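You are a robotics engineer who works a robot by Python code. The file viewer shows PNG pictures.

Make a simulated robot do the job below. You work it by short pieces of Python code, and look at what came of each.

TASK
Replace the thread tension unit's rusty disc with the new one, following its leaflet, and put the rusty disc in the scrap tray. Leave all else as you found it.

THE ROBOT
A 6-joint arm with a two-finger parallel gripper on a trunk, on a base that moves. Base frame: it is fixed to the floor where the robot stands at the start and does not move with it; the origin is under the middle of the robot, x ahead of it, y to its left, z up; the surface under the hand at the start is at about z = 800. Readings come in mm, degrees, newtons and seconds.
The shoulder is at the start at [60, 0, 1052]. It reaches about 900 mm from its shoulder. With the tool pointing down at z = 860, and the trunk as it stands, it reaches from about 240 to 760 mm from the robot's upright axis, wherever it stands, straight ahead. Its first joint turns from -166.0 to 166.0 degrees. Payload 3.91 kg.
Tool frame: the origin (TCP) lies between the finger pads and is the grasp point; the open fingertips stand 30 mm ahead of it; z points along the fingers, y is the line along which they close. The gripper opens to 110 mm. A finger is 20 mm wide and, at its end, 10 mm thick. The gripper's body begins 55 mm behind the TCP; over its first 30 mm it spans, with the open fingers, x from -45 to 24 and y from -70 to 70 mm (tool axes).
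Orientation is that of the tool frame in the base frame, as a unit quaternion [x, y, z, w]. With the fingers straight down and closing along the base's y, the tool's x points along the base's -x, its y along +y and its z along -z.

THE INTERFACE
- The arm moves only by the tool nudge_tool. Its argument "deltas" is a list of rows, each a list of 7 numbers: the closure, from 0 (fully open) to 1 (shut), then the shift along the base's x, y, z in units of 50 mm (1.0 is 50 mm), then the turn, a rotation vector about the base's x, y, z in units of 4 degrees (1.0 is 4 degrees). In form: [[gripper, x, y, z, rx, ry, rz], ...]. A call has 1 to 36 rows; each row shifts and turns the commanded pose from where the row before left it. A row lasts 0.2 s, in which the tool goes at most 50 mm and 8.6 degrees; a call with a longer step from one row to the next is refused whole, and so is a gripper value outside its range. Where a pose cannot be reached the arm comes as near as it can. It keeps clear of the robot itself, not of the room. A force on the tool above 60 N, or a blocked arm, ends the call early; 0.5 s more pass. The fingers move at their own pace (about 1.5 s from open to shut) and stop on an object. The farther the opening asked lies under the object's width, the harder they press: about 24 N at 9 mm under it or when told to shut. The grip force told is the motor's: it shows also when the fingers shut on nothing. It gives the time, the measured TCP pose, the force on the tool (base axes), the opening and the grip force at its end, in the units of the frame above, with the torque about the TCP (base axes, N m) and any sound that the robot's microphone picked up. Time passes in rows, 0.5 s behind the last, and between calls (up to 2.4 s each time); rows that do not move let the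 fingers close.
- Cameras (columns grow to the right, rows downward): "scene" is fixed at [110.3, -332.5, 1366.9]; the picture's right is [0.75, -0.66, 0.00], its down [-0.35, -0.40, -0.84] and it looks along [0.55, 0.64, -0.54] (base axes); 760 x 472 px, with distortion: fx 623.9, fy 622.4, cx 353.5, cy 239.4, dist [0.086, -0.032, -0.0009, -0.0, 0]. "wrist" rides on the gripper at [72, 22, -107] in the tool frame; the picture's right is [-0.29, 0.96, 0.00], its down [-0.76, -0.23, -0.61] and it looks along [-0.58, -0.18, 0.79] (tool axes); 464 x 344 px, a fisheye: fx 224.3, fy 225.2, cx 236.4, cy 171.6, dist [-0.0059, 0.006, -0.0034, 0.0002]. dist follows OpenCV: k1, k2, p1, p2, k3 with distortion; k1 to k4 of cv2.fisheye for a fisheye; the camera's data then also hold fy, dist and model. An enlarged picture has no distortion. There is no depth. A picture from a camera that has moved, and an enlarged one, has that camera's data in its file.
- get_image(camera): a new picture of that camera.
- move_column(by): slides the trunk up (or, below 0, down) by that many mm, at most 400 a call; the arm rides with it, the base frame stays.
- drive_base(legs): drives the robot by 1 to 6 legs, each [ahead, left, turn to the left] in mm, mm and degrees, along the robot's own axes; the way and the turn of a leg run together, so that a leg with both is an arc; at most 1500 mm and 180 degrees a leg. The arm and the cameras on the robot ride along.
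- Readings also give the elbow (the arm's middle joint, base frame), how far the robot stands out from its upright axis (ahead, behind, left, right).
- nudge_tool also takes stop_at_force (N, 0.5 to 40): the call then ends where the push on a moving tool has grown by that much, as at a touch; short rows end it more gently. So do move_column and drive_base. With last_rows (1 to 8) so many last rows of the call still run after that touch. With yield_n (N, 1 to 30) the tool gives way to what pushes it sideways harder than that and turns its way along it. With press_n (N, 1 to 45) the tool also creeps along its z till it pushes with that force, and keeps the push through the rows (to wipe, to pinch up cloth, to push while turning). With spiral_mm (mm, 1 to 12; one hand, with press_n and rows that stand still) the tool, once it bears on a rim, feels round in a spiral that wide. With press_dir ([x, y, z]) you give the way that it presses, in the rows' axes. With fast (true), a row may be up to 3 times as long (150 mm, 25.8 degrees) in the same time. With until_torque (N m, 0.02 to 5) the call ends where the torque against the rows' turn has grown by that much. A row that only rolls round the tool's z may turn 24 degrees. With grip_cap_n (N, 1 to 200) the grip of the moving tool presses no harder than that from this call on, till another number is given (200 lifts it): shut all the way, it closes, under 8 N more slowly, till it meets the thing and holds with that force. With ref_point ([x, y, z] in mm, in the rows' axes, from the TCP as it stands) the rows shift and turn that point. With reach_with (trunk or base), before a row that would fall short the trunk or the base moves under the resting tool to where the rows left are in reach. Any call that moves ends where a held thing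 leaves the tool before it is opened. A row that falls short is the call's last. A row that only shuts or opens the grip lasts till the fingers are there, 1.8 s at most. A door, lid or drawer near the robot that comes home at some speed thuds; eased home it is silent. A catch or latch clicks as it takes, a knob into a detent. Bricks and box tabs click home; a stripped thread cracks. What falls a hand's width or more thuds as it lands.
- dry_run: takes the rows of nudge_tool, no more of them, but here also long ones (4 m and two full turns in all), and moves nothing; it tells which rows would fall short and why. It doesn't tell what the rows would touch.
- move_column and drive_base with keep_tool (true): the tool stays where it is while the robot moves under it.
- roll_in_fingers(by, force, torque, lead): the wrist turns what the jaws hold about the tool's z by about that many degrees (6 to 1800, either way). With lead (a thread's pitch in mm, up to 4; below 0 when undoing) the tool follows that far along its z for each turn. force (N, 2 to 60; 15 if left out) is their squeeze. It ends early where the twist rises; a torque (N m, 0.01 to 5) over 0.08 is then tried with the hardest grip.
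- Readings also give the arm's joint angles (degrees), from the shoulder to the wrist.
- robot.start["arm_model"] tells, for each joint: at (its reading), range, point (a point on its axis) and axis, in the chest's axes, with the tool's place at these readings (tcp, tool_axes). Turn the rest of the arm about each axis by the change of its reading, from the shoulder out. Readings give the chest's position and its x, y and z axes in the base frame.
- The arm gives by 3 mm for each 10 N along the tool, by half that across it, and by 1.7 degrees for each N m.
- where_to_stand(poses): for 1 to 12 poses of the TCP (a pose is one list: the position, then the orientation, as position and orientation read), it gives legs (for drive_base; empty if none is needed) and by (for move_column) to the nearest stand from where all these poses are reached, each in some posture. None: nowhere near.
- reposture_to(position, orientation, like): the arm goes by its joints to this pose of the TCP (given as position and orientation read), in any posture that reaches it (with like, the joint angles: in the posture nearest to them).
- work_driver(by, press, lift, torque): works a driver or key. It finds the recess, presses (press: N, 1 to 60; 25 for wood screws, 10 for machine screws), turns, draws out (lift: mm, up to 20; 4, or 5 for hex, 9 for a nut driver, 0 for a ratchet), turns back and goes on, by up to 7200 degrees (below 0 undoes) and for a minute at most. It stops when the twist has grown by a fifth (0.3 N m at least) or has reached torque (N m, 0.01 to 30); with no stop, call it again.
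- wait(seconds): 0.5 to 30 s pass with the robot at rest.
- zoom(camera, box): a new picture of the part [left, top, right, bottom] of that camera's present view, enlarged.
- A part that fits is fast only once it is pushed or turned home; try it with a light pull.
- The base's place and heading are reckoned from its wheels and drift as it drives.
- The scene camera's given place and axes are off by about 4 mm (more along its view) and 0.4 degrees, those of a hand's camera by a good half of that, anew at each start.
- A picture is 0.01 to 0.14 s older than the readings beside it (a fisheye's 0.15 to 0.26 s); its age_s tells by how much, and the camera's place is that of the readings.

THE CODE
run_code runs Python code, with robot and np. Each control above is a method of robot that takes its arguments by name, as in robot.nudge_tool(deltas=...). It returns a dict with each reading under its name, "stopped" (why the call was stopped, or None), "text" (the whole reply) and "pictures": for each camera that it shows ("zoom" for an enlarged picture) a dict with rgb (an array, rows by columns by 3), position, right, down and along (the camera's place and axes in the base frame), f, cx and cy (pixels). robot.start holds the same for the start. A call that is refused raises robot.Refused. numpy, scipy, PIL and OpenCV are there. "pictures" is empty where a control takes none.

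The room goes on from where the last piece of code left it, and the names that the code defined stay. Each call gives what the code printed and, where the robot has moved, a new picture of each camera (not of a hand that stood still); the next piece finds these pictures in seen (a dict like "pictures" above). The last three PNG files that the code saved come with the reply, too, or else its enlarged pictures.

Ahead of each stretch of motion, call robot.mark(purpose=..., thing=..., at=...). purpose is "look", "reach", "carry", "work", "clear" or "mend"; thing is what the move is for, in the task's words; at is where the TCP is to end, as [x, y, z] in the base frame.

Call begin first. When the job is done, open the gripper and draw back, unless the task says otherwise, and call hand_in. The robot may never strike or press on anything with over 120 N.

Request:
begin()

```text
The code runs in /workdir/runs/start0.
time: 0.0
position: [467.8, 41.2, 1090.2]
orientation: [0.0, 1.0, 0.001, 0.0]
wrist_force: [-0.4, 0.2, 0.1]
wrist_torque: [0.03, 0.02, -0.02]
gripper_width: 110.2
grip_force: 0.1
joint angles: [-5.7, 19.2, 0.0, 84.8, 0.0, 76.0, 5.7]
elbow: [149.8, 8.6, 1405.2]
trunk travel left (down, up): [-492.0, 98.0]
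robot x, y, heading: [1.7, 2.4, -0.1]
stands out: [514.0, 296.0, 296.0, 296.0]
chest position: [-0.2, 0.5, 1052.8]
chest axes: [[1.0, 0.0, -0.0005], [0.0, 1.0, -0.0005], [0.0005, 0.0005, 1.0]]
at 0 s; pictures: scene, wrist
```

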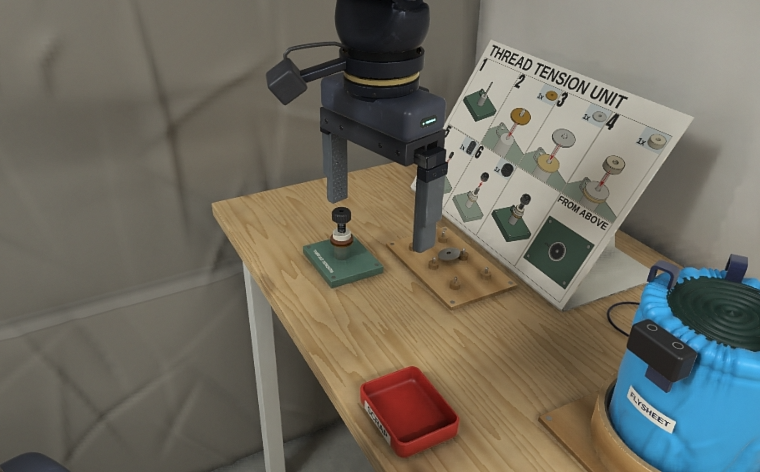

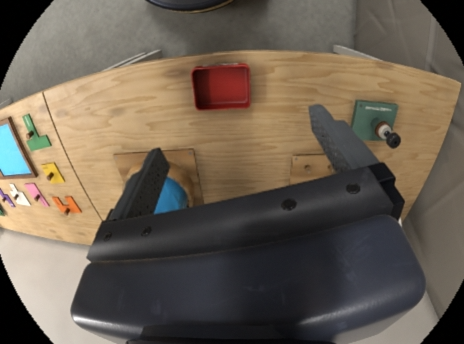

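```python
from PIL import Image
import cv2, json
def sv(p,name,scale=1):
    im=Image.fromarray(p['rgb'])
    if scale!=1: im=im.resize((int(im.width*scale),int(im.height*scale)),Image.LANCZOS)
    im.save(name)
print(robot.start.keys())
print(robot.start['arm_model'])
for k,p in robot.start['pictures'].items():
    print(k,{a:b for a,b in p.items() if a!='rgb'})
r=robot.zoom(camera='scene',box=[410,30,700,320]); z1=r['pictures']['zoom']; sv(z1,'a.png'); print(r['text'],z1['rgb'].shape)
r=robot.zoom(camera='scene',box=[290,190,400,300]); z2=r['pictures']['zoom']; sv(z2,'b.png')
r=robot.zoom(camera='scene',box=[385,200,525,320]); z3=r['pictures']['zoom']; sv(z3,'c.png')
print({a:b for a,b in z3.items() if a!='rgb'})
```

```text
dict_keys(['stopped', 'text', 'time', 'position', 'orientation', 'wrist_force', 'wrist_torque', 'gripper_width', 'grip_force', 'joint angles', 'elbow', 'trunk travel left (down, up)', 'robot x, y, heading', 'stands out', 'chest position', 'chest axes', 'pictures', 'arm_model'])
{'at': [-5.65, 19.21, 0.0, 84.83, 0.0, 75.95, 5.65], 'range': [[-164.0, 164.0], [-84.0, 118.0], [0.0, 0.0], [2.0, 152.0], [-164.0, 164.0], [-115.0, 115.0], [-172.0, 172.0]], 'point': [[59.5, -0.5, -165.4], [59.4, -0.6, 0.2], [95.1, 2.9, 103.3], [150.3, 8.3, 353.8], [246.8, 17.8, 298.7], [467.4, 39.7, 243.4], [467.5, 39.7, 173.4]], 'axis': [[0.0005, 0.0005, -1.0], [-0.0985, 0.9951, 0.0005], [0.0, 0.0, 0.0], [-0.0985, 0.9951, 0.0005], [0.9655, 0.0957, -0.2421], [-0.0985, 0.9951, 0.0004], [0.0006, 0.0005, -1.0]], 'slides': [False, False, False, False, False, False, False], 'tcp': [467.6, 39.8, 38.4], 'tool_axes': [[-1.0, 0.0, -0.0006], [0.0, 1.0, 0.0005], [0.0006, 0.0005, -1.0]]}
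scene {'position': array([ 110.3, -332.5, 1366.9]), 'right': array([ 0.7541, -0.6568,  0.    ]), 'down': array([-0.3521, -0.4043, -0.8441]), 'along': array([ 0.5544,  0.6365, -0.5362]), 'f': 623.9, 'cx': 353.5, 'cy': 239.4, 'fy': 622.4, 'dist': array([ 0.086 , -0.032 , -0.0009, -0.    ,  0.    ]), 'model': 'radial', 'age_s': 0.035}
wrist {'position': array([ 397.7,   62.3, 1196.5]), 'right': array([ 2.898e-01,  9.571e-01, -7.000e-04]), 'down': array([ 0.7599, -0.2297,  0.6081]), 'along': array([ 0.5819, -0.1768, -0.7938]), 'f': 224.3, 'cx': 236.4, 'cy': 171.6, 'fy': 225.2, 'dist': array([-0.0059,  0.006 , -0.0034,  0.0002]), 'model': 'fisheye', 'age_s': 0.226}
1.64 times; it has an f, cx and cy of its own (473, 760, 3)
{'position': array([ 110.3, -332.5, 1366.9]), 'right': array([ 0.7541, -0.6568,  0.    ]), 'down': array([-0.3521, -0.4043, -0.8441]), 'along': array([ 0.5544,  0.6365, -0.5362]), 'f': 2454.4, 'cx': -17.3, 'cy': 155.0, 'age_s': 0.035}
at 0 s; pictures: a.png, b.png, c.png
```

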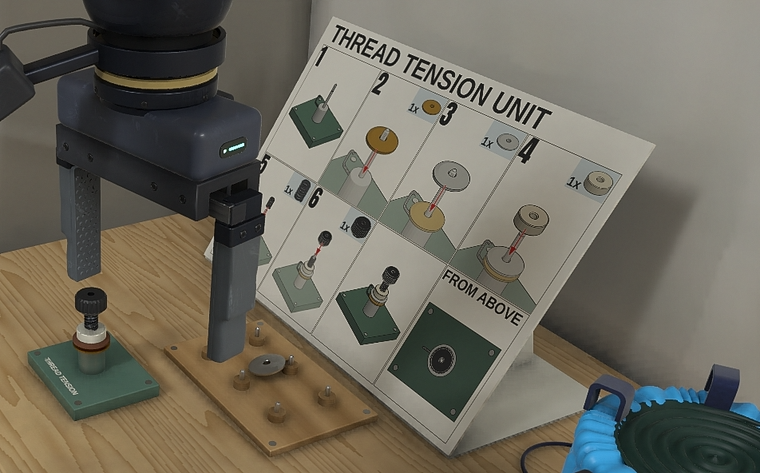

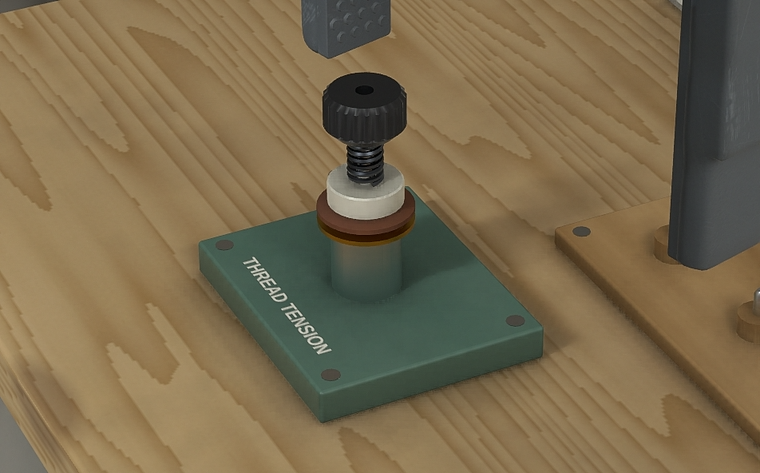

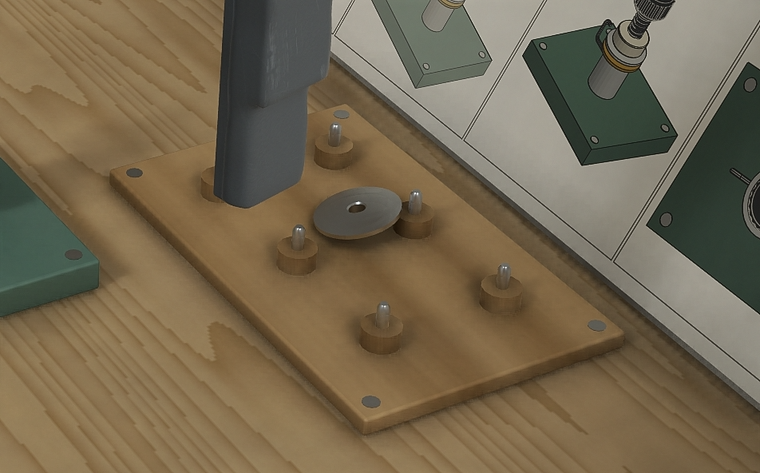

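```python
def zm(cam,box,name=None,scale=1):
    r=robot.zoom(camera=cam,box=box); z=r['pictures']['zoom']
    if name: sv(z,name,scale)
    return z
za=zm('scene',[455,60,595,180],'a.png',1.5)
zb=zm('scene',[535,100,675,210],'b.png',1.5)
zc=zm('scene',[425,130,555,250],'c.png',1.5)
```

```text
at 0 s; pictures: a.png, b.png, c.png
```

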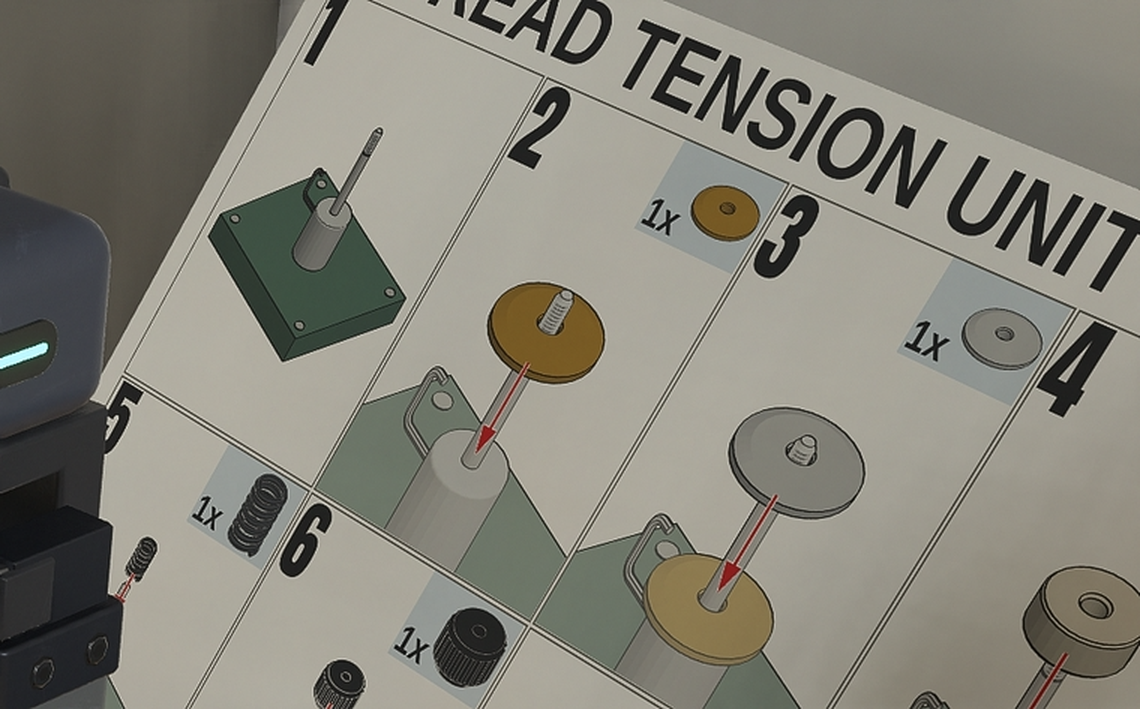

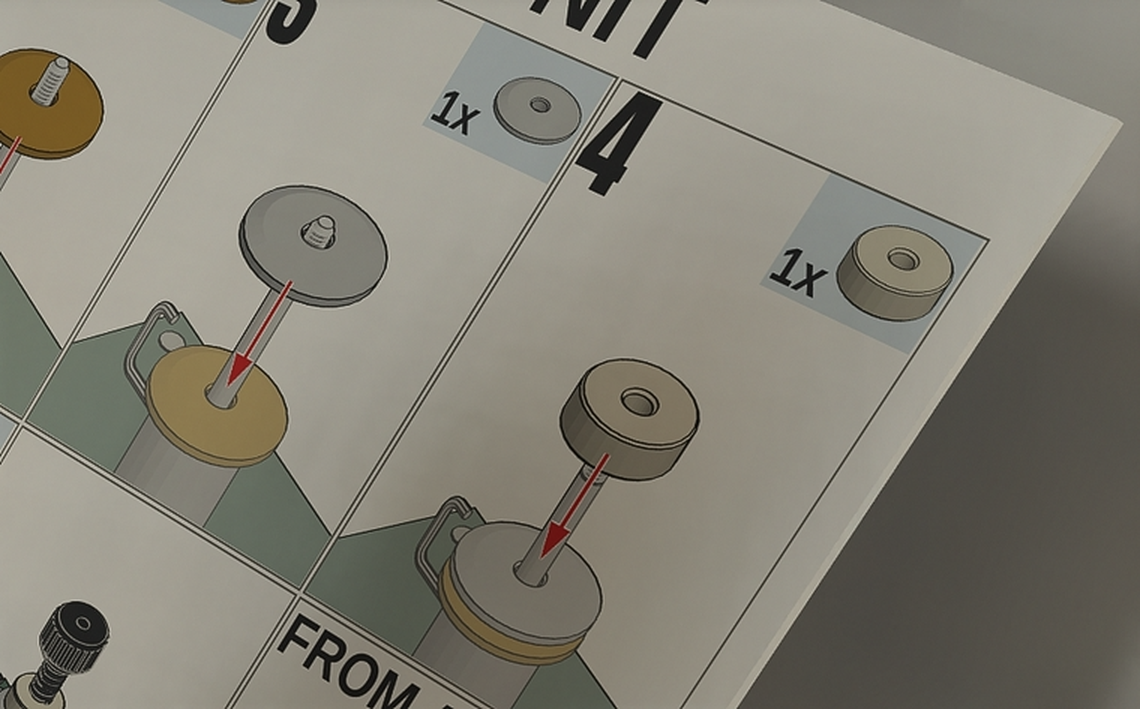

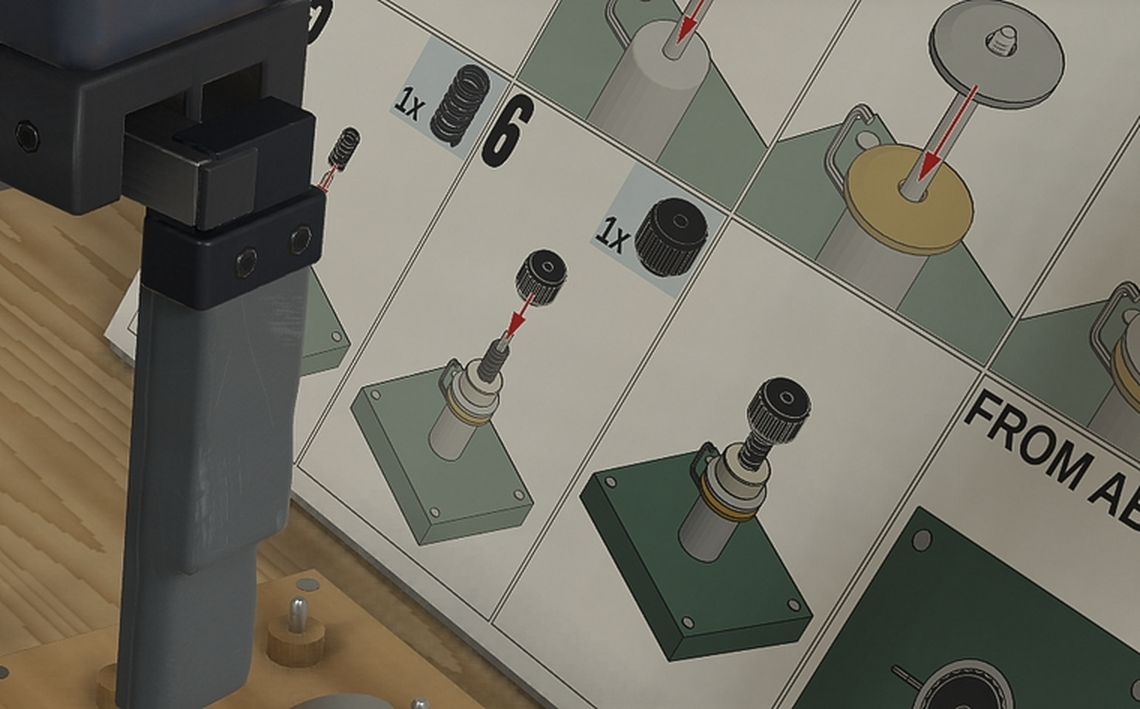

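```python
za=zm('scene',[310,200,375,265],'a.png',1.8)
zb=zm('scene',[425,230,480,280],'b.png',1.8)
zc=zm('scene',[485,185,615,300],'c.png',1.8)
print(za['f'],zb['f'])
```

```text
4532.1 5887.3
at 0 s; pictures: a.png, b.png, c.png
```

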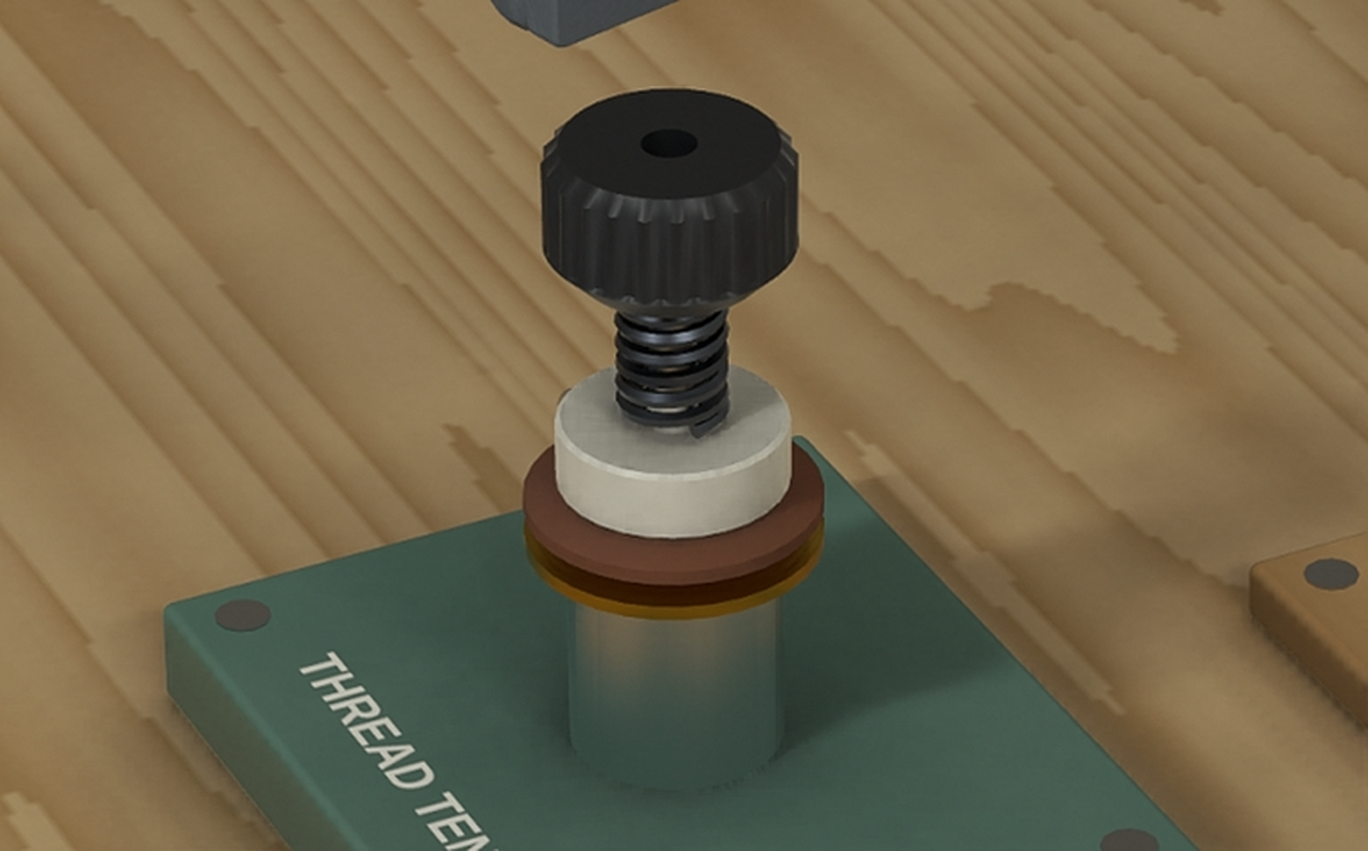

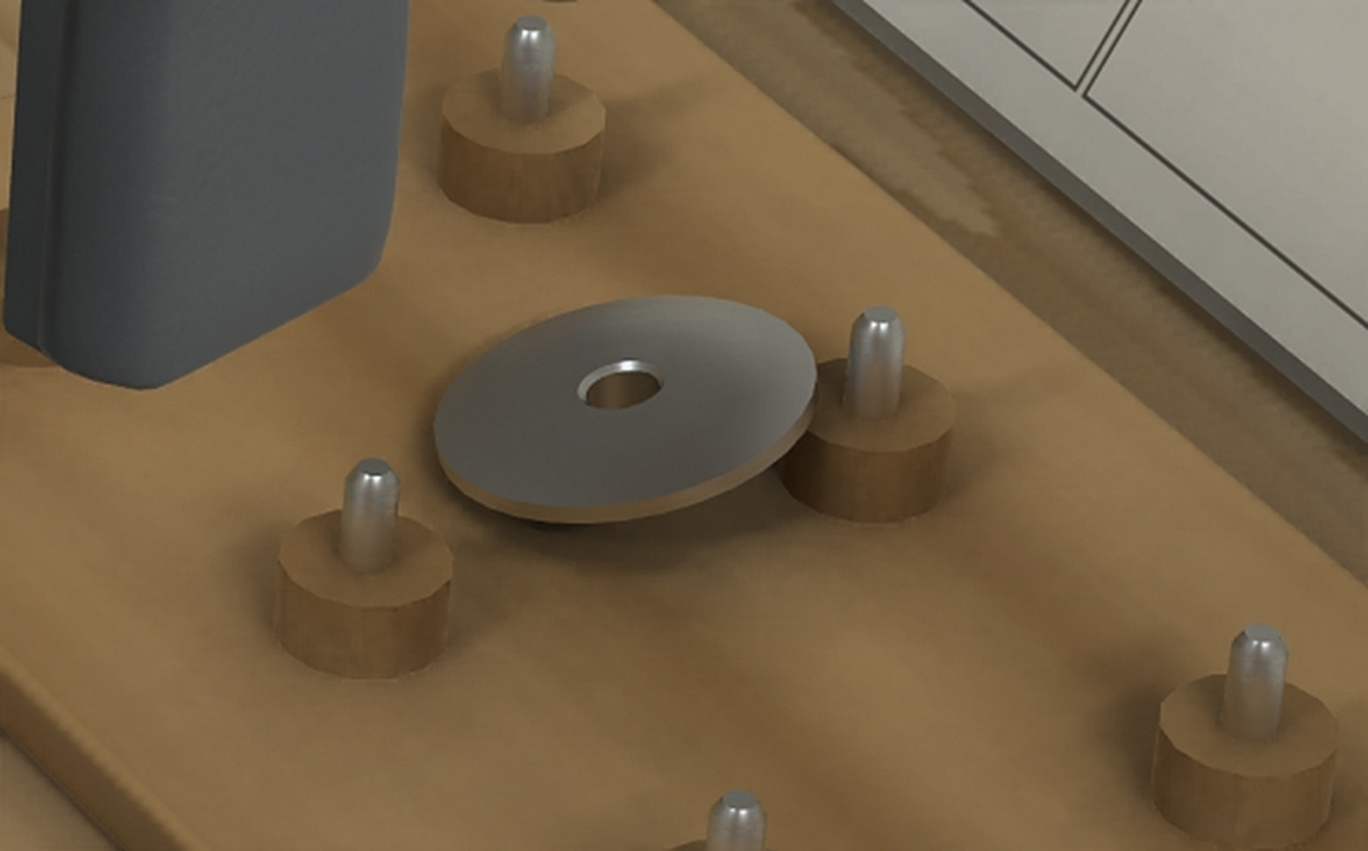

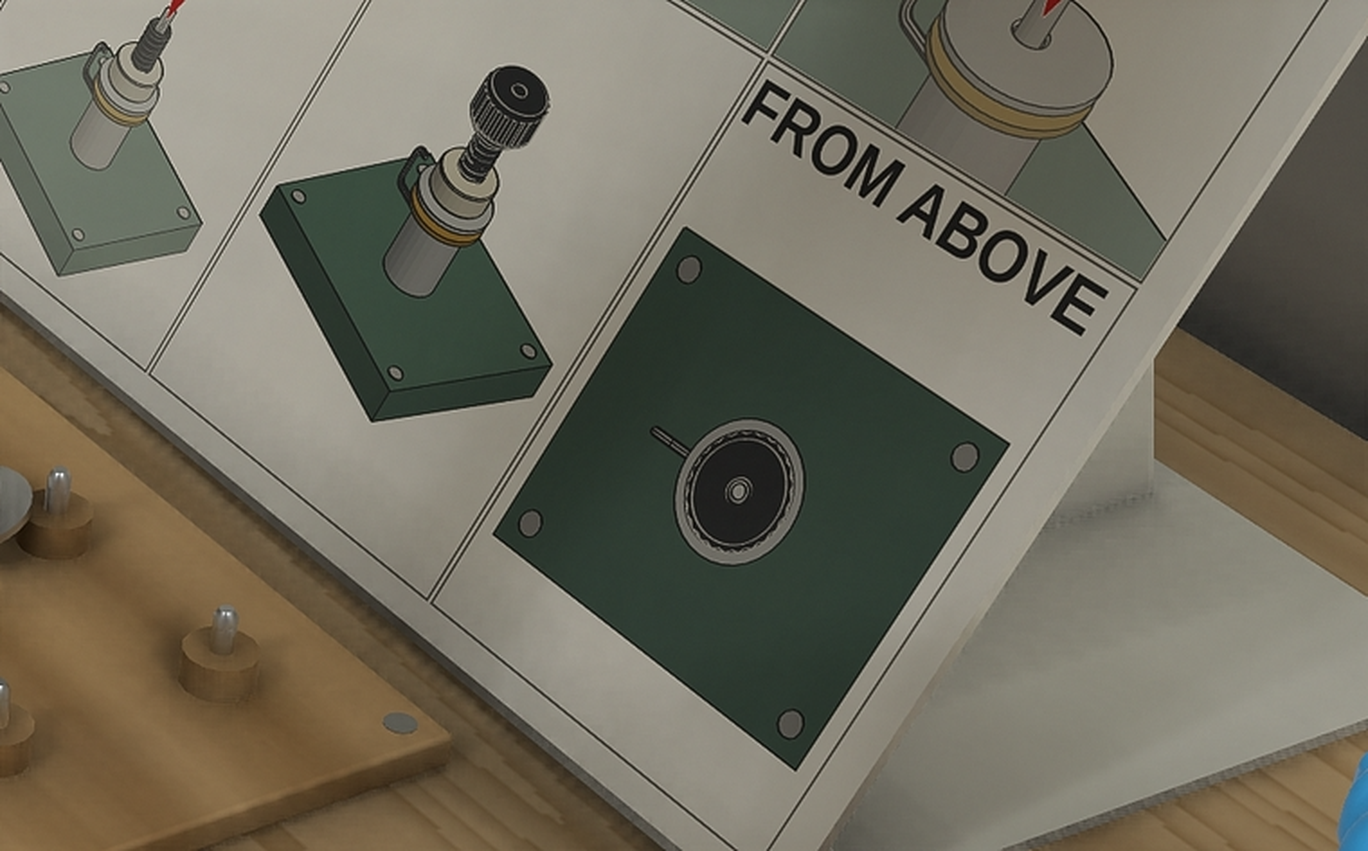

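```python
wa=zm('wrist',[340,90,420,160],'a.png',2)
wb=zm('wrist',[280,135,350,195],'b.png',2)
wc=zm('wrist',[180,50,270,120],'c.png',2)
print({a:b for a,b in wa.items() if a!='rgb'})
```

```text
{'position': array([ 397.7,   62.3, 1196.5]), 'right': array([ 2.898e-01,  9.571e-01, -7.000e-04]), 'down': array([ 0.7599, -0.2297,  0.6081]), 'along': array([ 0.5819, -0.1768, -0.7938]), 'f': 716.7, 'cx': -357.7, 'cy': 433.6, 'age_s': 0.226}
at 0 s; pictures: a.png, b.png, c.png
```

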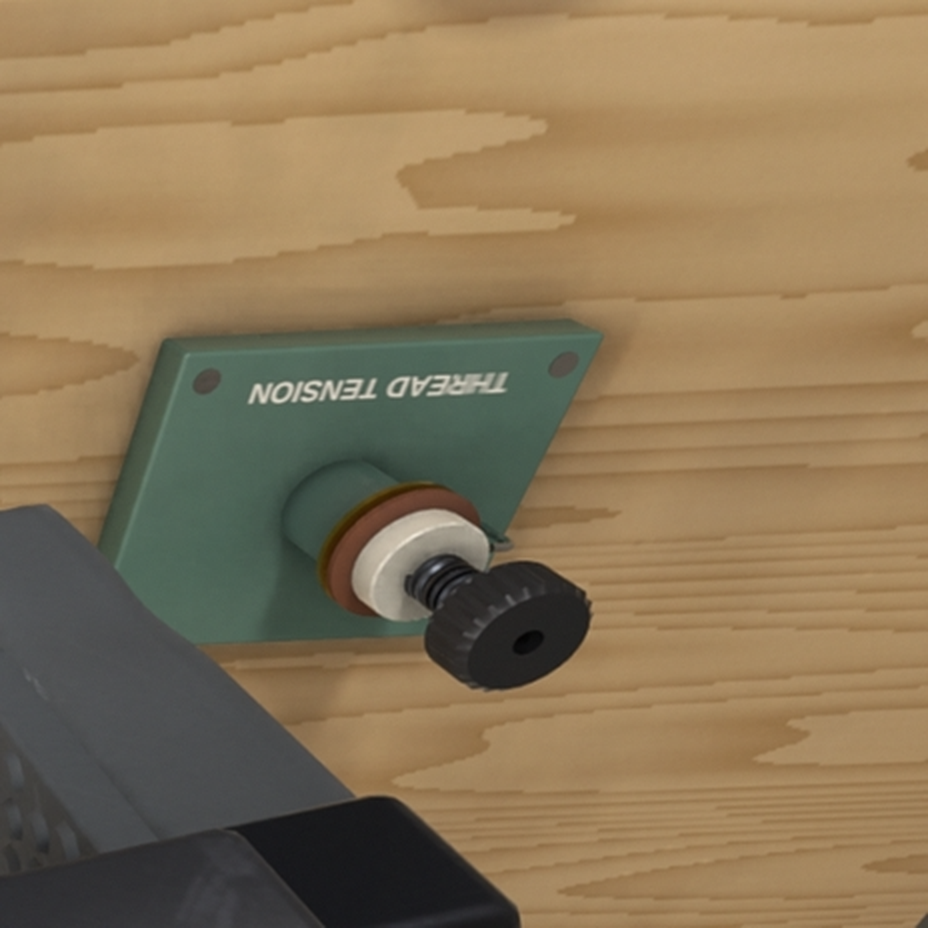

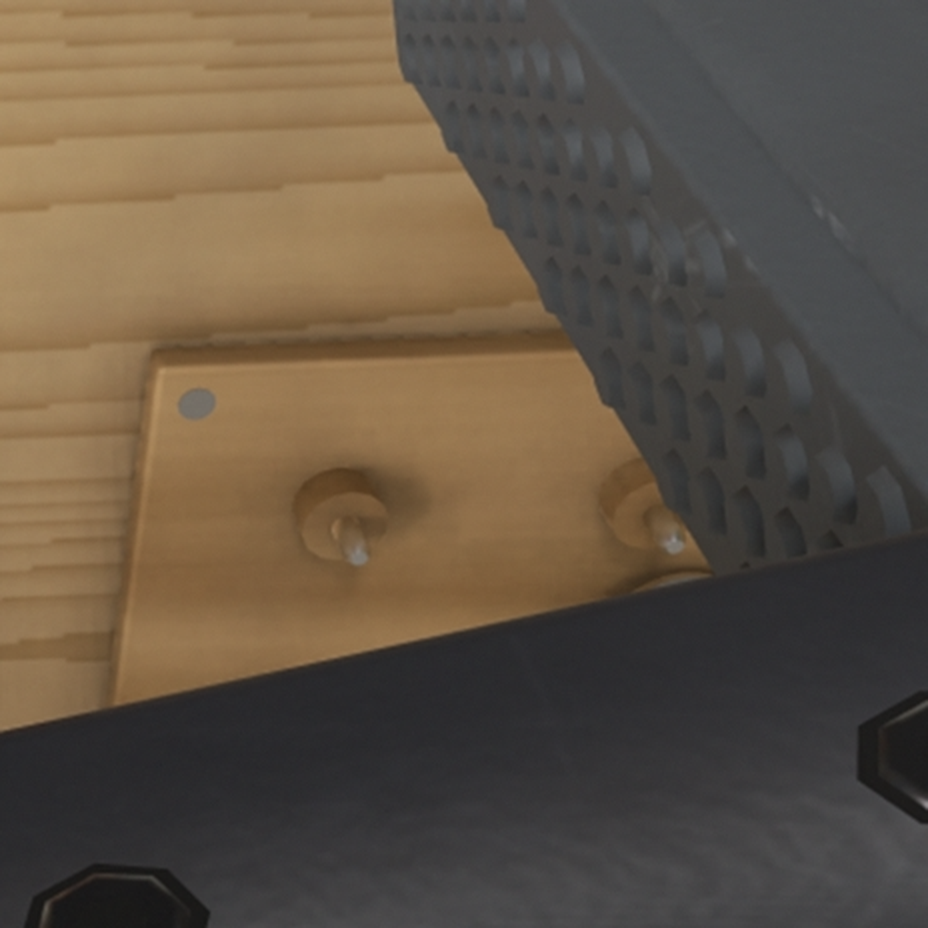

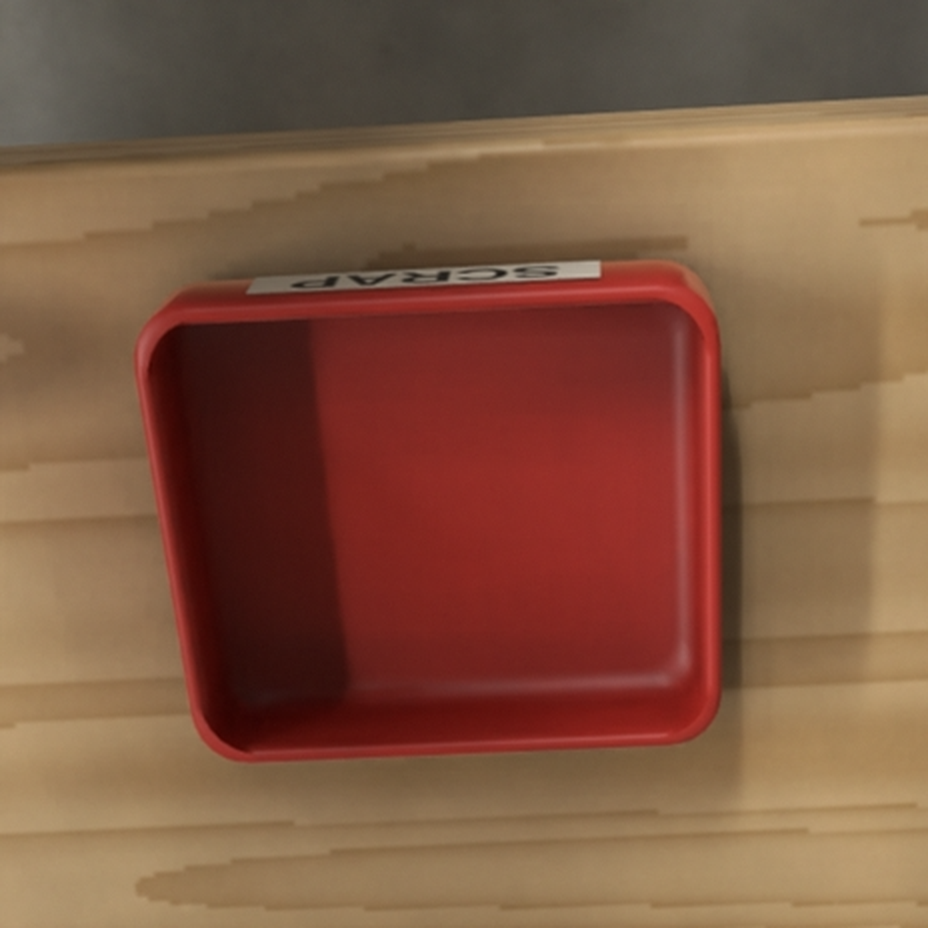

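```python
from scipy.spatial.transform import Rotation as Rot
np.set_printoptions(precision=2,suppress=True,linewidth=150)
def ray(p,u,v,s=1):
    u=(u+0.5)/s-0.5; v=(v+0.5)/s-0.5
    x=(u-p['cx'])/p['f']; y=(v-p['cy'])/p.get('fy',p['f'])
    if 'model' in p:
        K=np.array([[p['f'],0,p['cx']],[0,p['fy'],p['cy']],[0,0,1.]])
        pt=np.array([[[u,v]]],float)
        if p['model']=='fisheye': x,y=cv2.fisheye.undistortPoints(pt,K,np.array(p['dist']))[0,0]
        else: x,y=cv2.undistortPoints(pt,K,np.array(p['dist']))[0,0]
    d=p['right']*x+p['down']*y+p['along']
    return np.array(p['position'],float),d/np.linalg.norm(d)
def proj(p,X,s=1):
    X=np.atleast_2d(X)-p['position']
    c=np.stack([X@p['right'],X@p['down'],X@p['along']],1)
    if 'model' in p:
        K=np.array([[p['f'],0,p['cx']],[0,p['fy'],p['cy']],[0,0,1.]])
        if p['model']=='fisheye': uv=cv2.fisheye.projectPoints(c[None],np.zeros(3),np.zeros(3),K,np.array(p['dist']))[0][0]
        else: uv=cv2.projectPoints(c,np.zeros(3),np.zeros(3),K,np.array(p['dist']))[0][:,0]
    else: uv=np.stack([c[:,0]/c[:,2]*p['f']+p['cx'],c[:,1]/c[:,2]*p['f']+p['cy']],1)
    return (uv+0.5)*s-0.5
def tri(*rays):
    A=np.zeros((3,3));b=np.zeros(3)
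    for o,d in rays:
        M=np.eye(3)-np.outer(d,d);A+=M;b+=M@o
    X=np.linalg.solve(A,b)
    return X,[round(float(np.linalg.norm(np.cross(X-o,d))),2) for o,d in rays]
def onz(r,z):
    o,d=r; return o+d*(z-o[2])/d[2]
print('nut top',tri(ray(za,669,143,1.8),ray(wa,527,641,2)))
print('screw near-left',tri(ray(za,243,615,1.8),ray(wa,563,364,2)))
print('screw near-right',tri(ray(z2,330,375),ray(wa,206,381,2)))
print('board screw',tri(ray(z3,371,402),ray(wb,196,403,2)))
print('peg tip near right',tri(ray(z3,384,305),ray(wb,358,557,2)))
print('peg tip near mid',tri(ray(zb,373,467,1.8),ray(wb,675,546,2)))
```

```text
nut top (array([630.22, 289.42, 903.39]), [1.93, 1.93])
screw near-left (array([610.83, 348.06, 817.87]), [2.56, 2.56])
screw near-right (array([588.94, 259.28, 816.76]), [2.53, 2.53])
board screw (array([684.2 , 108.51, 810.2 ]), [1.39, 1.39])
peg tip near right (array([713.53, 130.11, 828.15]), [1.26, 1.26])
peg tip near mid (array([725.7 , 184.68, 830.41]), [1.18, 1.18])
at 0 s; pictures: none, as the robot has not moved
```

```python
S0=robot.start['pictures']['scene'];W0=robot.start['pictures']['wrist']
for n,uv in dict(tl=(212,203),near=(375,465),farleft=(415,163)).items(): print('table',n,onz(ray(S0,*uv),802))
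for n,uv in dict(nr=(384,305),nm=(299,226),fr=(505,267),fm=(416,193),fl=(335,125)).items(): print('peg',n,onz(ray(z3,*uv),829))
for n,uv in dict(nl=(134,173),fl=(341,114),fr=(597,326),nr=(371,402)).items(): print('bscrew',n,onz(ray(z3,*uv),810))
print('disc',[onz(ray(zb,621,384,1.8),z) for z in (815,820,825,830,840)])
for n,uv in dict(a=(362,385),b=(414,367),c=(459,420),d=(400,445)).items(): print('tray',n,onz(ray(S0,*uv),828))
print('tray tri',tri(ray(S0,362,385),ray(wc,705,300,2)),tri(ray(S0,414,367),ray(wc,710,735,2)),tri(ray(S0,458,421),ray(wc,215,750,2)),tri(ray(S0,399,445),ray(wc,150,325,2)))
for n,uv in dict(br=(560,309),bl=(411,188)).items(): print('leaf',n,onz(ray(S0,*uv),803))
q=[0,1,0,0]
print(robot.where_to_stand(poses=[[630,289,880]+q,[630,289,990]+q,[760,170,845]+q,[790,230,900]+q,[510,0,850]+q])['text'])
```

```text
table tl [579.57 604.87 802.  ]
table near [415.71 -16.84 802.  ]
table farleft [986.89 478.5  802.  ]
peg nr [710.79 129.09 829.  ]
peg nm [725.7  185.77 829.  ]
peg fr [764.34 115.14 829.  ]
peg fm [778.26 171.14 829.  ]
peg fl [792.49 227.17 829.  ]
bscrew nl [724.61 276.41 810.  ]
bscrew fl [825.35 251.36 810.  ]
bscrew fr [782.88  83.01 810.  ]
bscrew nr [682.55 108.52 810.  ]
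disc [array([769.5, 193.4, 815. ]), array([763.53, 188.63, 820.  ]), array([757.56, 183.87, 825.  ]), array([751.58, 179.1 , 830.  ]), array([739.64, 169.57, 840.  ])]
tray a [465.15  59.7  828.  ]
tray b [532.62  40.51 828.  ]
tray c [511.13 -48.89 828.  ]
tray d [438.38 -30.45 828.  ]
tray tri (array([468.97,  61.55, 824.55]), [1.64, 1.64]) (array([540.37,  43.86, 822.29]), [2.98, 2.98]) (array([516.38, -46.66, 822.31]), [2.65, 2.65]) (array([444.64, -27.57, 821.9 ]), [3.42, 3.42])
leaf br [793.1    4.49 803.  ]
leaf bl [899.26 403.96 803.  ]
legs: [[225.0, 150.0, 0.0]]
by: 0.0
at 0 s; pictures: scene, wrist
```

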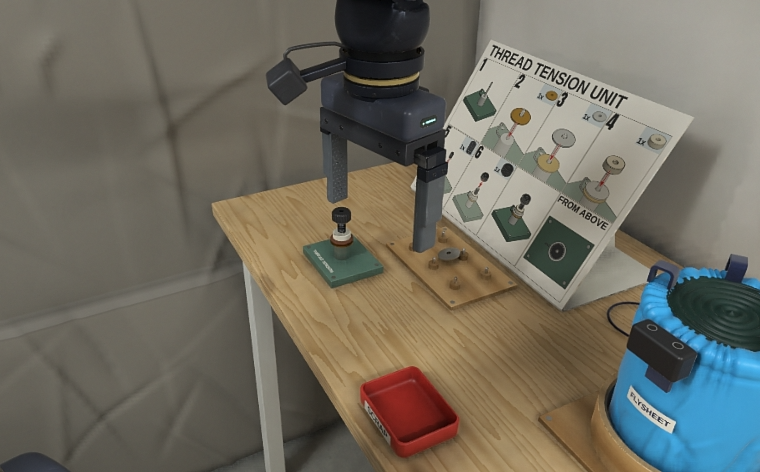

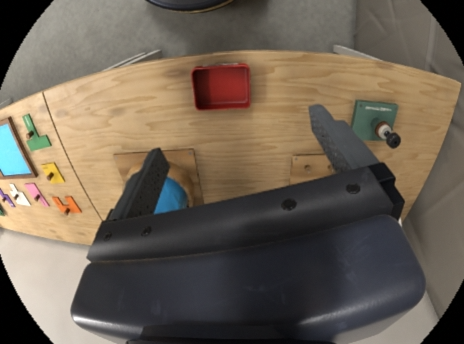

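```python
ref_unit=za; ref_disc=zb; ref_board=z3
robot.mark(purpose='reach',thing="thread tension unit's nut",at=[598,241,1090])
r=robot.drive_base(legs=[[130,200,0]]); print(r['text']); last=r
```

```text
time: 1.8
position: [598.0, 232.8, 1089.7]
orientation: [0.004, 1.0, 0.0, 0.0]
wrist_force: [-0.9, -0.4, 0.3]
wrist_torque: [0.02, -0.01, -0.03]
gripper_width: 110.2
grip_force: 0.0
joint angles: [-5.6, 19.2, 0.0, 84.9, 0.0, 75.9, 5.6]
elbow: [275.8, 203.1, 1408.3]
trunk travel left (down, up): [-492.0, 98.0]
robot x, y, heading: [127.9, 197.1, -0.4]
stands out: [513.0, 296.0, 296.0, 296.0]
chest position: [128.2, 196.2, 1052.2]
chest axes: [[1.0, -0.0064, -0.0002], [0.0064, 1.0, -0.0001], [0.0002, 0.0001, 1.0]]
at 2 s; pictures: scene, wrist
```

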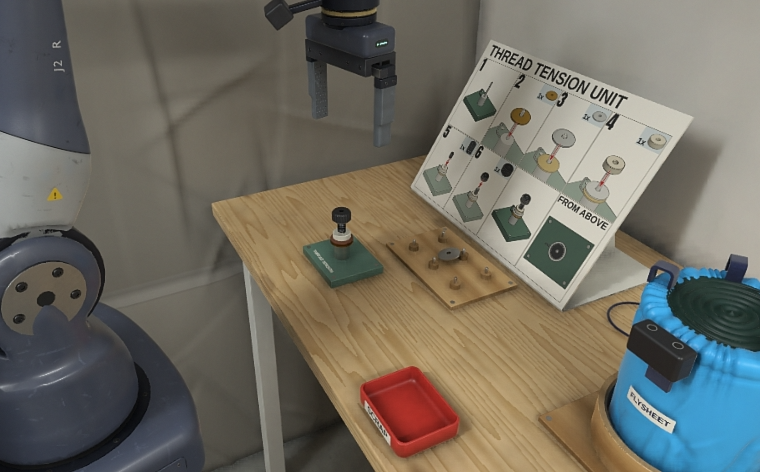

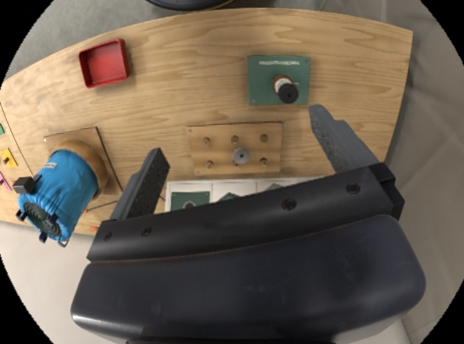

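```python
P1=last
w1a=zm('wrist',[240,45,318,123],'a.png',2)
w1b=zm('wrist',[182,98,290,206],'b.png',2)
s1b=zm('scene',[385,222,520,310],'c.png',1.8)
w1d=zm('wrist',[215,130,267,182])
```

```text
at 2 s; pictures: a.png, b.png, c.png
```

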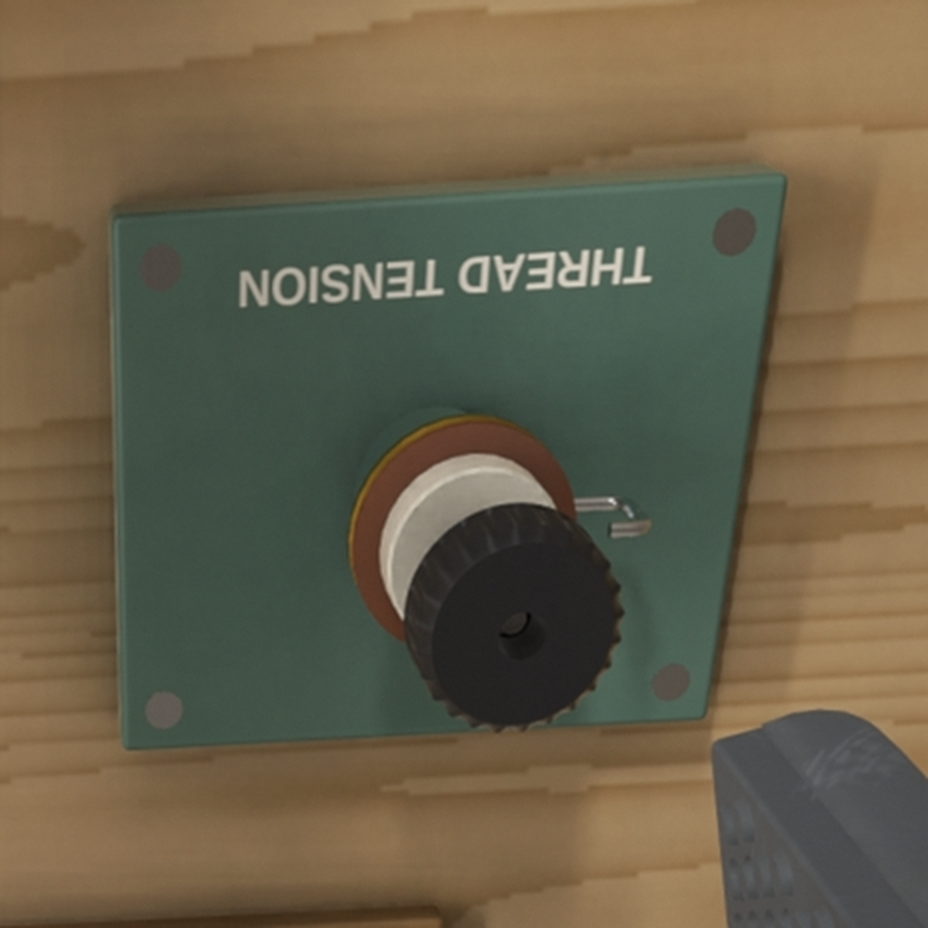

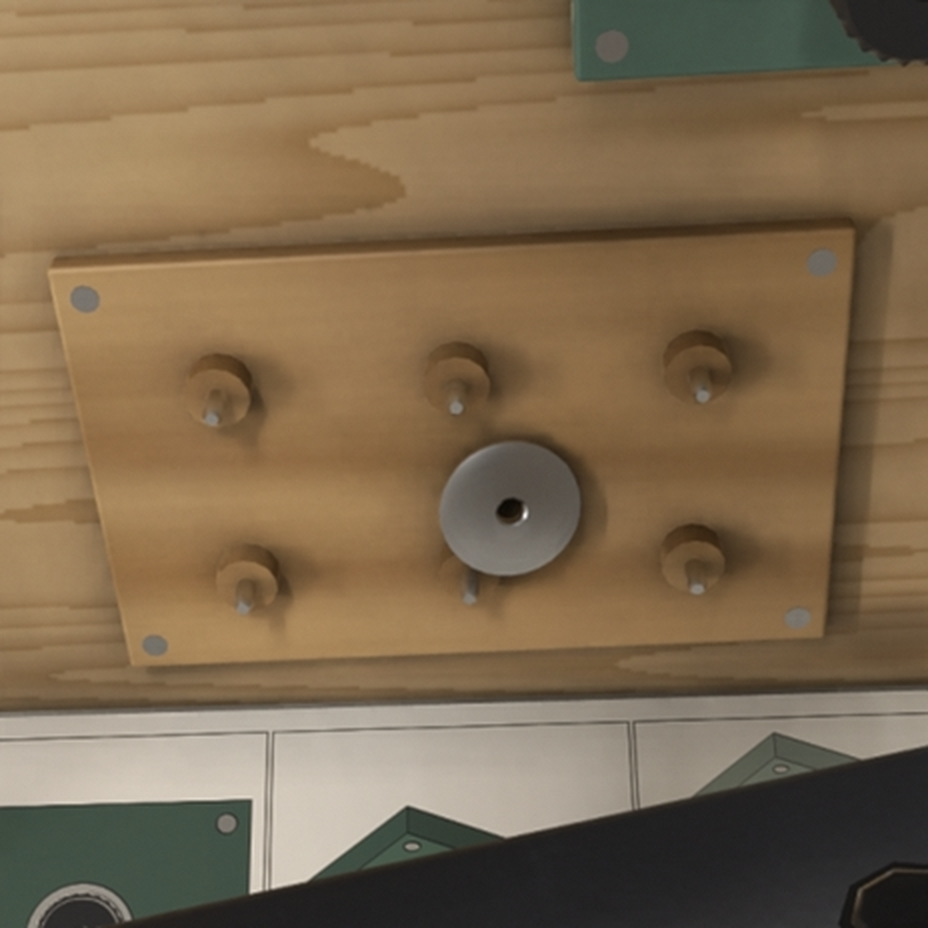

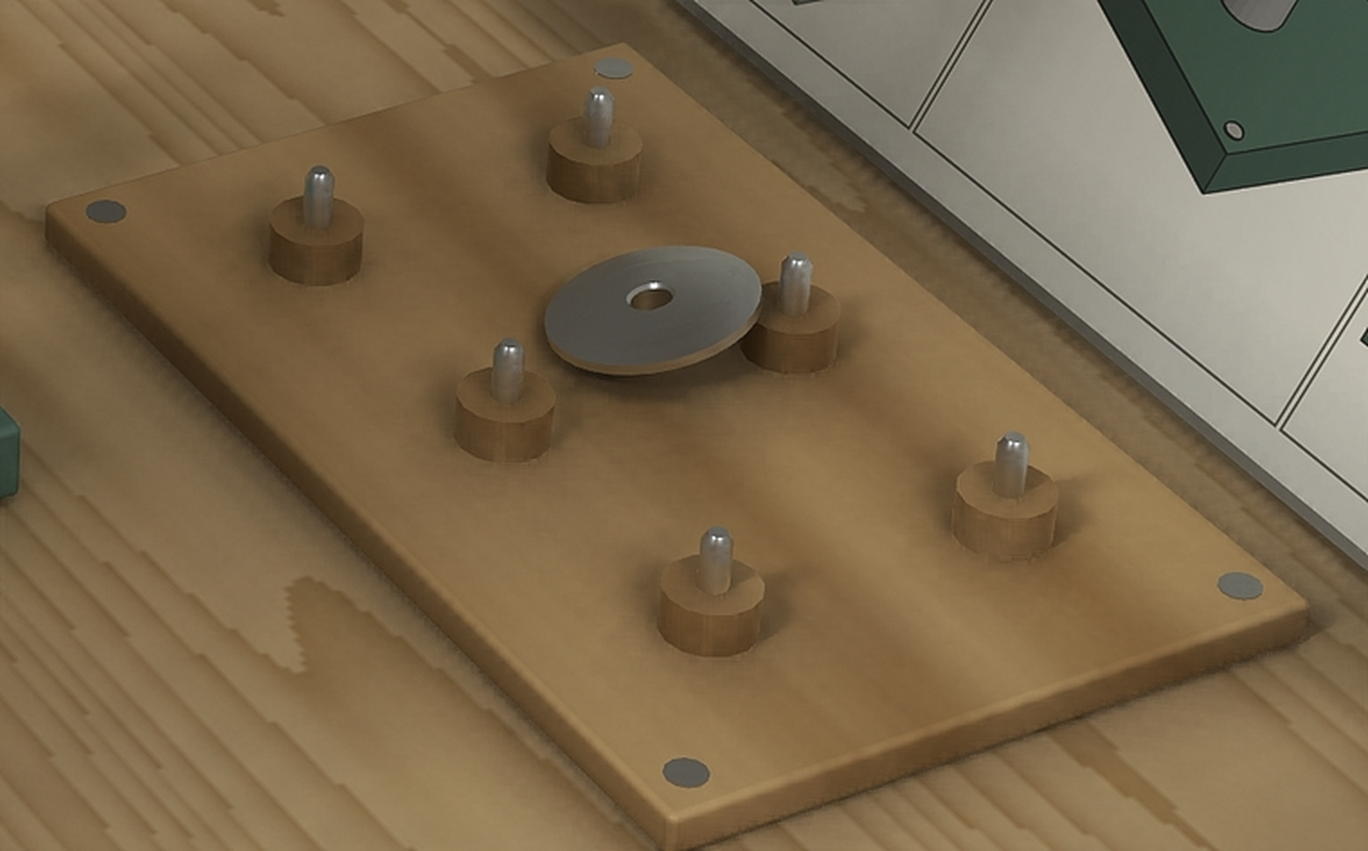

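```python
from scipy.optimize import least_squares
from scipy import ndimage as ndi
def blob(p,u,v,s,rad):
    # sub-pixel centre of a plain-coloured spot near (u,v) (scaled coords); rad in scaled px
    im=p['rgb'].astype(float); u0=(u+.5)/s-.5; v0=(v+.5)/s-.5; R=rad/s
    yy,xx=np.mgrid[:im.shape[0],:im.shape[1]]
    for it in range(2):
        d=np.hypot(xx-u0,yy-v0)
        cin=np.median(im[d<max(1.5,R*0.35)],0); cout=np.median(im[(d>R*1.15)&(d<R*1.45)],0)
        a=((im-cout)@(cin-cout))/((cin-cout)@(cin-cout))
        m=(a>0.5)&(d<R*1.35); lab,n=ndi.label(m); m=lab==lab[int(round(v0)),int(round(u0))]
        m=ndi.binary_dilation(ndi.binary_fill_holes(m),iterations=1); w=np.clip((a-0.2)/0.6,0,1)*m
        u0,v0=(w*xx).sum()/w.sum(),(w*yy).sum()/w.sum()
    return u0,v0
OBS=[] # (view id, picture, name, u, v, sigma px)
def add(view,p,name,u,v,s=1,rad=None,sig=None):
    if rad: 
        uu,vv=blob(p,u,v,s,rad); sg=sig or 0.3
        dd=np.hypot(uu-((u+.5)/s-.5),vv-((v+.5)/s-.5))
        if dd>2: print('moved',name,dd)
    else: uu,vv=(u+.5)/s-.5,(v+.5)/s-.5; sg=sig or 0.7
    OBS.append((view,{k:x for k,x in p.items() if k!='rgb'},name,uu,vv,sg))
for n,uv in dict(u_nl=(225,245),u_nr=(330,375),u_fr=(515,321)).items(): add('S',z2,n,*uv,1,9.5)
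for n,uv in dict(b_nl=(106,211),b_fl=(613,68),b_fr=(1240,586),b_nr=(686,773)).items(): add('S',s1b,n,*uv,1.8,22)
for n,uv in dict(p_nl=(320,170),p_nm=(509,344),p_nr=(717,533),p_fl=(600,91),p_fm=(797,258),p_fr=(1014,437)).items(): add('S',s1b,n,*uv,1.8)
add('S',za,'nut',669,143,1.8); add('S',zb,'disc',621,384,1.8)
for n,uv in dict(u_nl=(734,232),u_nr=(160,267),u_fr=(164,710),u_fl=(671,682)).items(): add(1,w1a,n,*uv,2,22)
add(1,w1a,'nut',522,635,2)
for n,uv in dict(b_nl=(822,263),b_fl=(798,618),b_fr=(154,645),b_nr=(85,299)).items(): add(1,w1b,n,*uv,2,14)
for n,uv in dict(p_nl=(702,396),p_nm=(456,408),p_nr=(211,419),p_fl=(697,588),p_fm=(470,598),p_fr=(243,608)).items(): add(1,w1b,n,*uv,2)
add(1,w1b,'disc',513,512,2)
def corr(p,x,kind,dv=None):
    # corrected picture dict. x: 6 (shift mm, rotvec deg) in camera axes
    A=np.stack([p['right'],p['down'],p['along']],1)
    pos=p['position']+A@x[:3]; A=A@Rot.from_rotvec(np.radians(x[3:])).as_matrix()
    if dv is not None: pos=pos+dv[:3]; A=Rot.from_rotvec(np.radians(dv[3:])).as_matrix()@A
    q=dict(p); q.update(position=pos,right=A[:,0],down=A[:,1],along=A[:,2]); return q
def BA(verbose=True):
    global XS,XW,LM,DV
    names=sorted({o[2] for o in OBS}); views=sorted({o[0] for o in OBS if o[0]!='S'})
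    L0=[]
    for n in names:
        rs=[ray(o[1],o[3],o[4]) for o in OBS if o[2]==n]
        L0.append(tri(*rs)[0] if len({o[0] for o in OBS if o[2]==n})>1 else onz(rs[0],816))
    x0=np.concatenate([np.zeros(12+6*len(views)),np.ravel(L0)])
    def un(x):
        return x[:6],x[6:12],{v:x[12+6*i:18+6*i] for i,v in enumerate(views)},dict(zip(names,x[12+6*len(views):].reshape(-1,3)))
    def f(x):
        xs,xw,dv,L=un(x); res=[]
        for v,p,n,u,w,sg in OBS:
            q=corr(p,xs,0) if v=='S' else corr(p,xw,1,dv[v])
            res+=list((proj(q,L[n])[0]-[u,w])/sg)
        res+=list(xs/[6,6,8,.4,.5,.4])+list(xw/[2,2,2.5,.25,.25,.25])
        for v in views: res+=list(dv[v]/[.4,.4,.4,.07,.07,.07])
        for pre in ('u_','b_','p_'):
            zs=np.array([L[n][2] for n in names if n.startswith(pre)]); res+=list((zs-zs.mean())/0.05)
        return np.array(res)
    s=least_squares(f,x0); XS,XW,DV,LM=un(s.x)
    C=np.linalg.inv(s.jac.T@s.jac); sd=un(np.sqrt(np.diag(C)))
    if verbose:
        print('cost',2*s.cost,len(s.fun)-len(x0)); print('XS',XS,sd[0]); print('XW',XW,sd[1])
        for v in views: print('dv',v,DV[v])
        for n in names: print(n,LM[n],sd[3][n])
        for i,o in enumerate(OBS):
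            if np.abs(s.fun[2*i:2*i+2]).max()>2.5: print('resid',o[0],o[2],s.fun[2*i:2*i+2]*o[5])
BA()
def pose(r): return np.array(r['position'],float),Rot.from_quat(r['orientation'])
for rr,pp in ((robot.start,W0),(P1,w1a)):
    t,R=pose(rr); print(R.inv().apply(pp['position']-t),R.inv().apply(np.stack([pp['right'],pp['down'],pp['along']])).round(4).tolist())
print(P1['position'],P1['orientation'])
```

```text
cost 6.718393424696596 28
XS [4.   2.7  2.47 0.05 0.03 0.05] [3.35 3.3  7.33 0.07 0.2  0.13]
XW [ 0.21 -0.11 -0.79 -0.11 -0.13 -0.01] [1.99 1.91 2.36 0.16 0.19 0.18]
dv 1 [-0.01  0.01  0.01 -0.01 -0.01 -0.01]
b_fl [833.03 251.97 804.73] [4.65 2.6  4.87]
b_fr [789.99  83.04 804.72] [4.2  2.79 4.87]
b_nl [731.88 277.42 804.72] [3.69 2.51 4.87]
b_nr [689.09 108.61 804.73] [3.3  2.53 4.87]
disc [771.98 190.04 813.46] [4.01 2.43 4.79]
nut [640.99 298.22 892.59] [2.86 2.39 4.04]
p_fl [802.44 229.59 822.44] [4.3  2.49 4.69]
p_fm [787.97 173.42 822.44] [4.14 2.47 4.69]
p_fr [773.91 117.23 822.44] [4.01 2.6  4.69]
p_nl [748.16 243.4  822.45] [3.79 2.42 4.69]
p_nm [733.73 187.14 822.44] [3.65 2.37 4.69]
p_nr [719.37 130.82 822.45] [3.52 2.47 4.69]
u_fl [688.54 334.83 810.76] [3.34 2.72 4.79]
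u_fr [665.47 243.59 810.76] [3.12 2.3  4.79]
u_nl [616.72 353.01 810.75] [2.86 2.76 4.79]
u_nr [593.62 261.74 810.76] [2.68 2.28 4.79]
[  70.1    21.31 -106.26] [[-0.2898, 0.9571, 0.0026], [-0.7599, -0.2285, -0.6086], [-0.5819, -0.1784, 0.7934]]
[  71.37   21.43 -106.5 ] [[-0.2894, 0.9572, -0.0012], [-0.7611, -0.2309, -0.6061], [-0.5805, -0.1745, 0.7954]]
[598.0, 232.8, 1089.7] [0.004, 1.0, 0.0, 0.0]
at 2 s; pictures: none, as the robot has not moved
```

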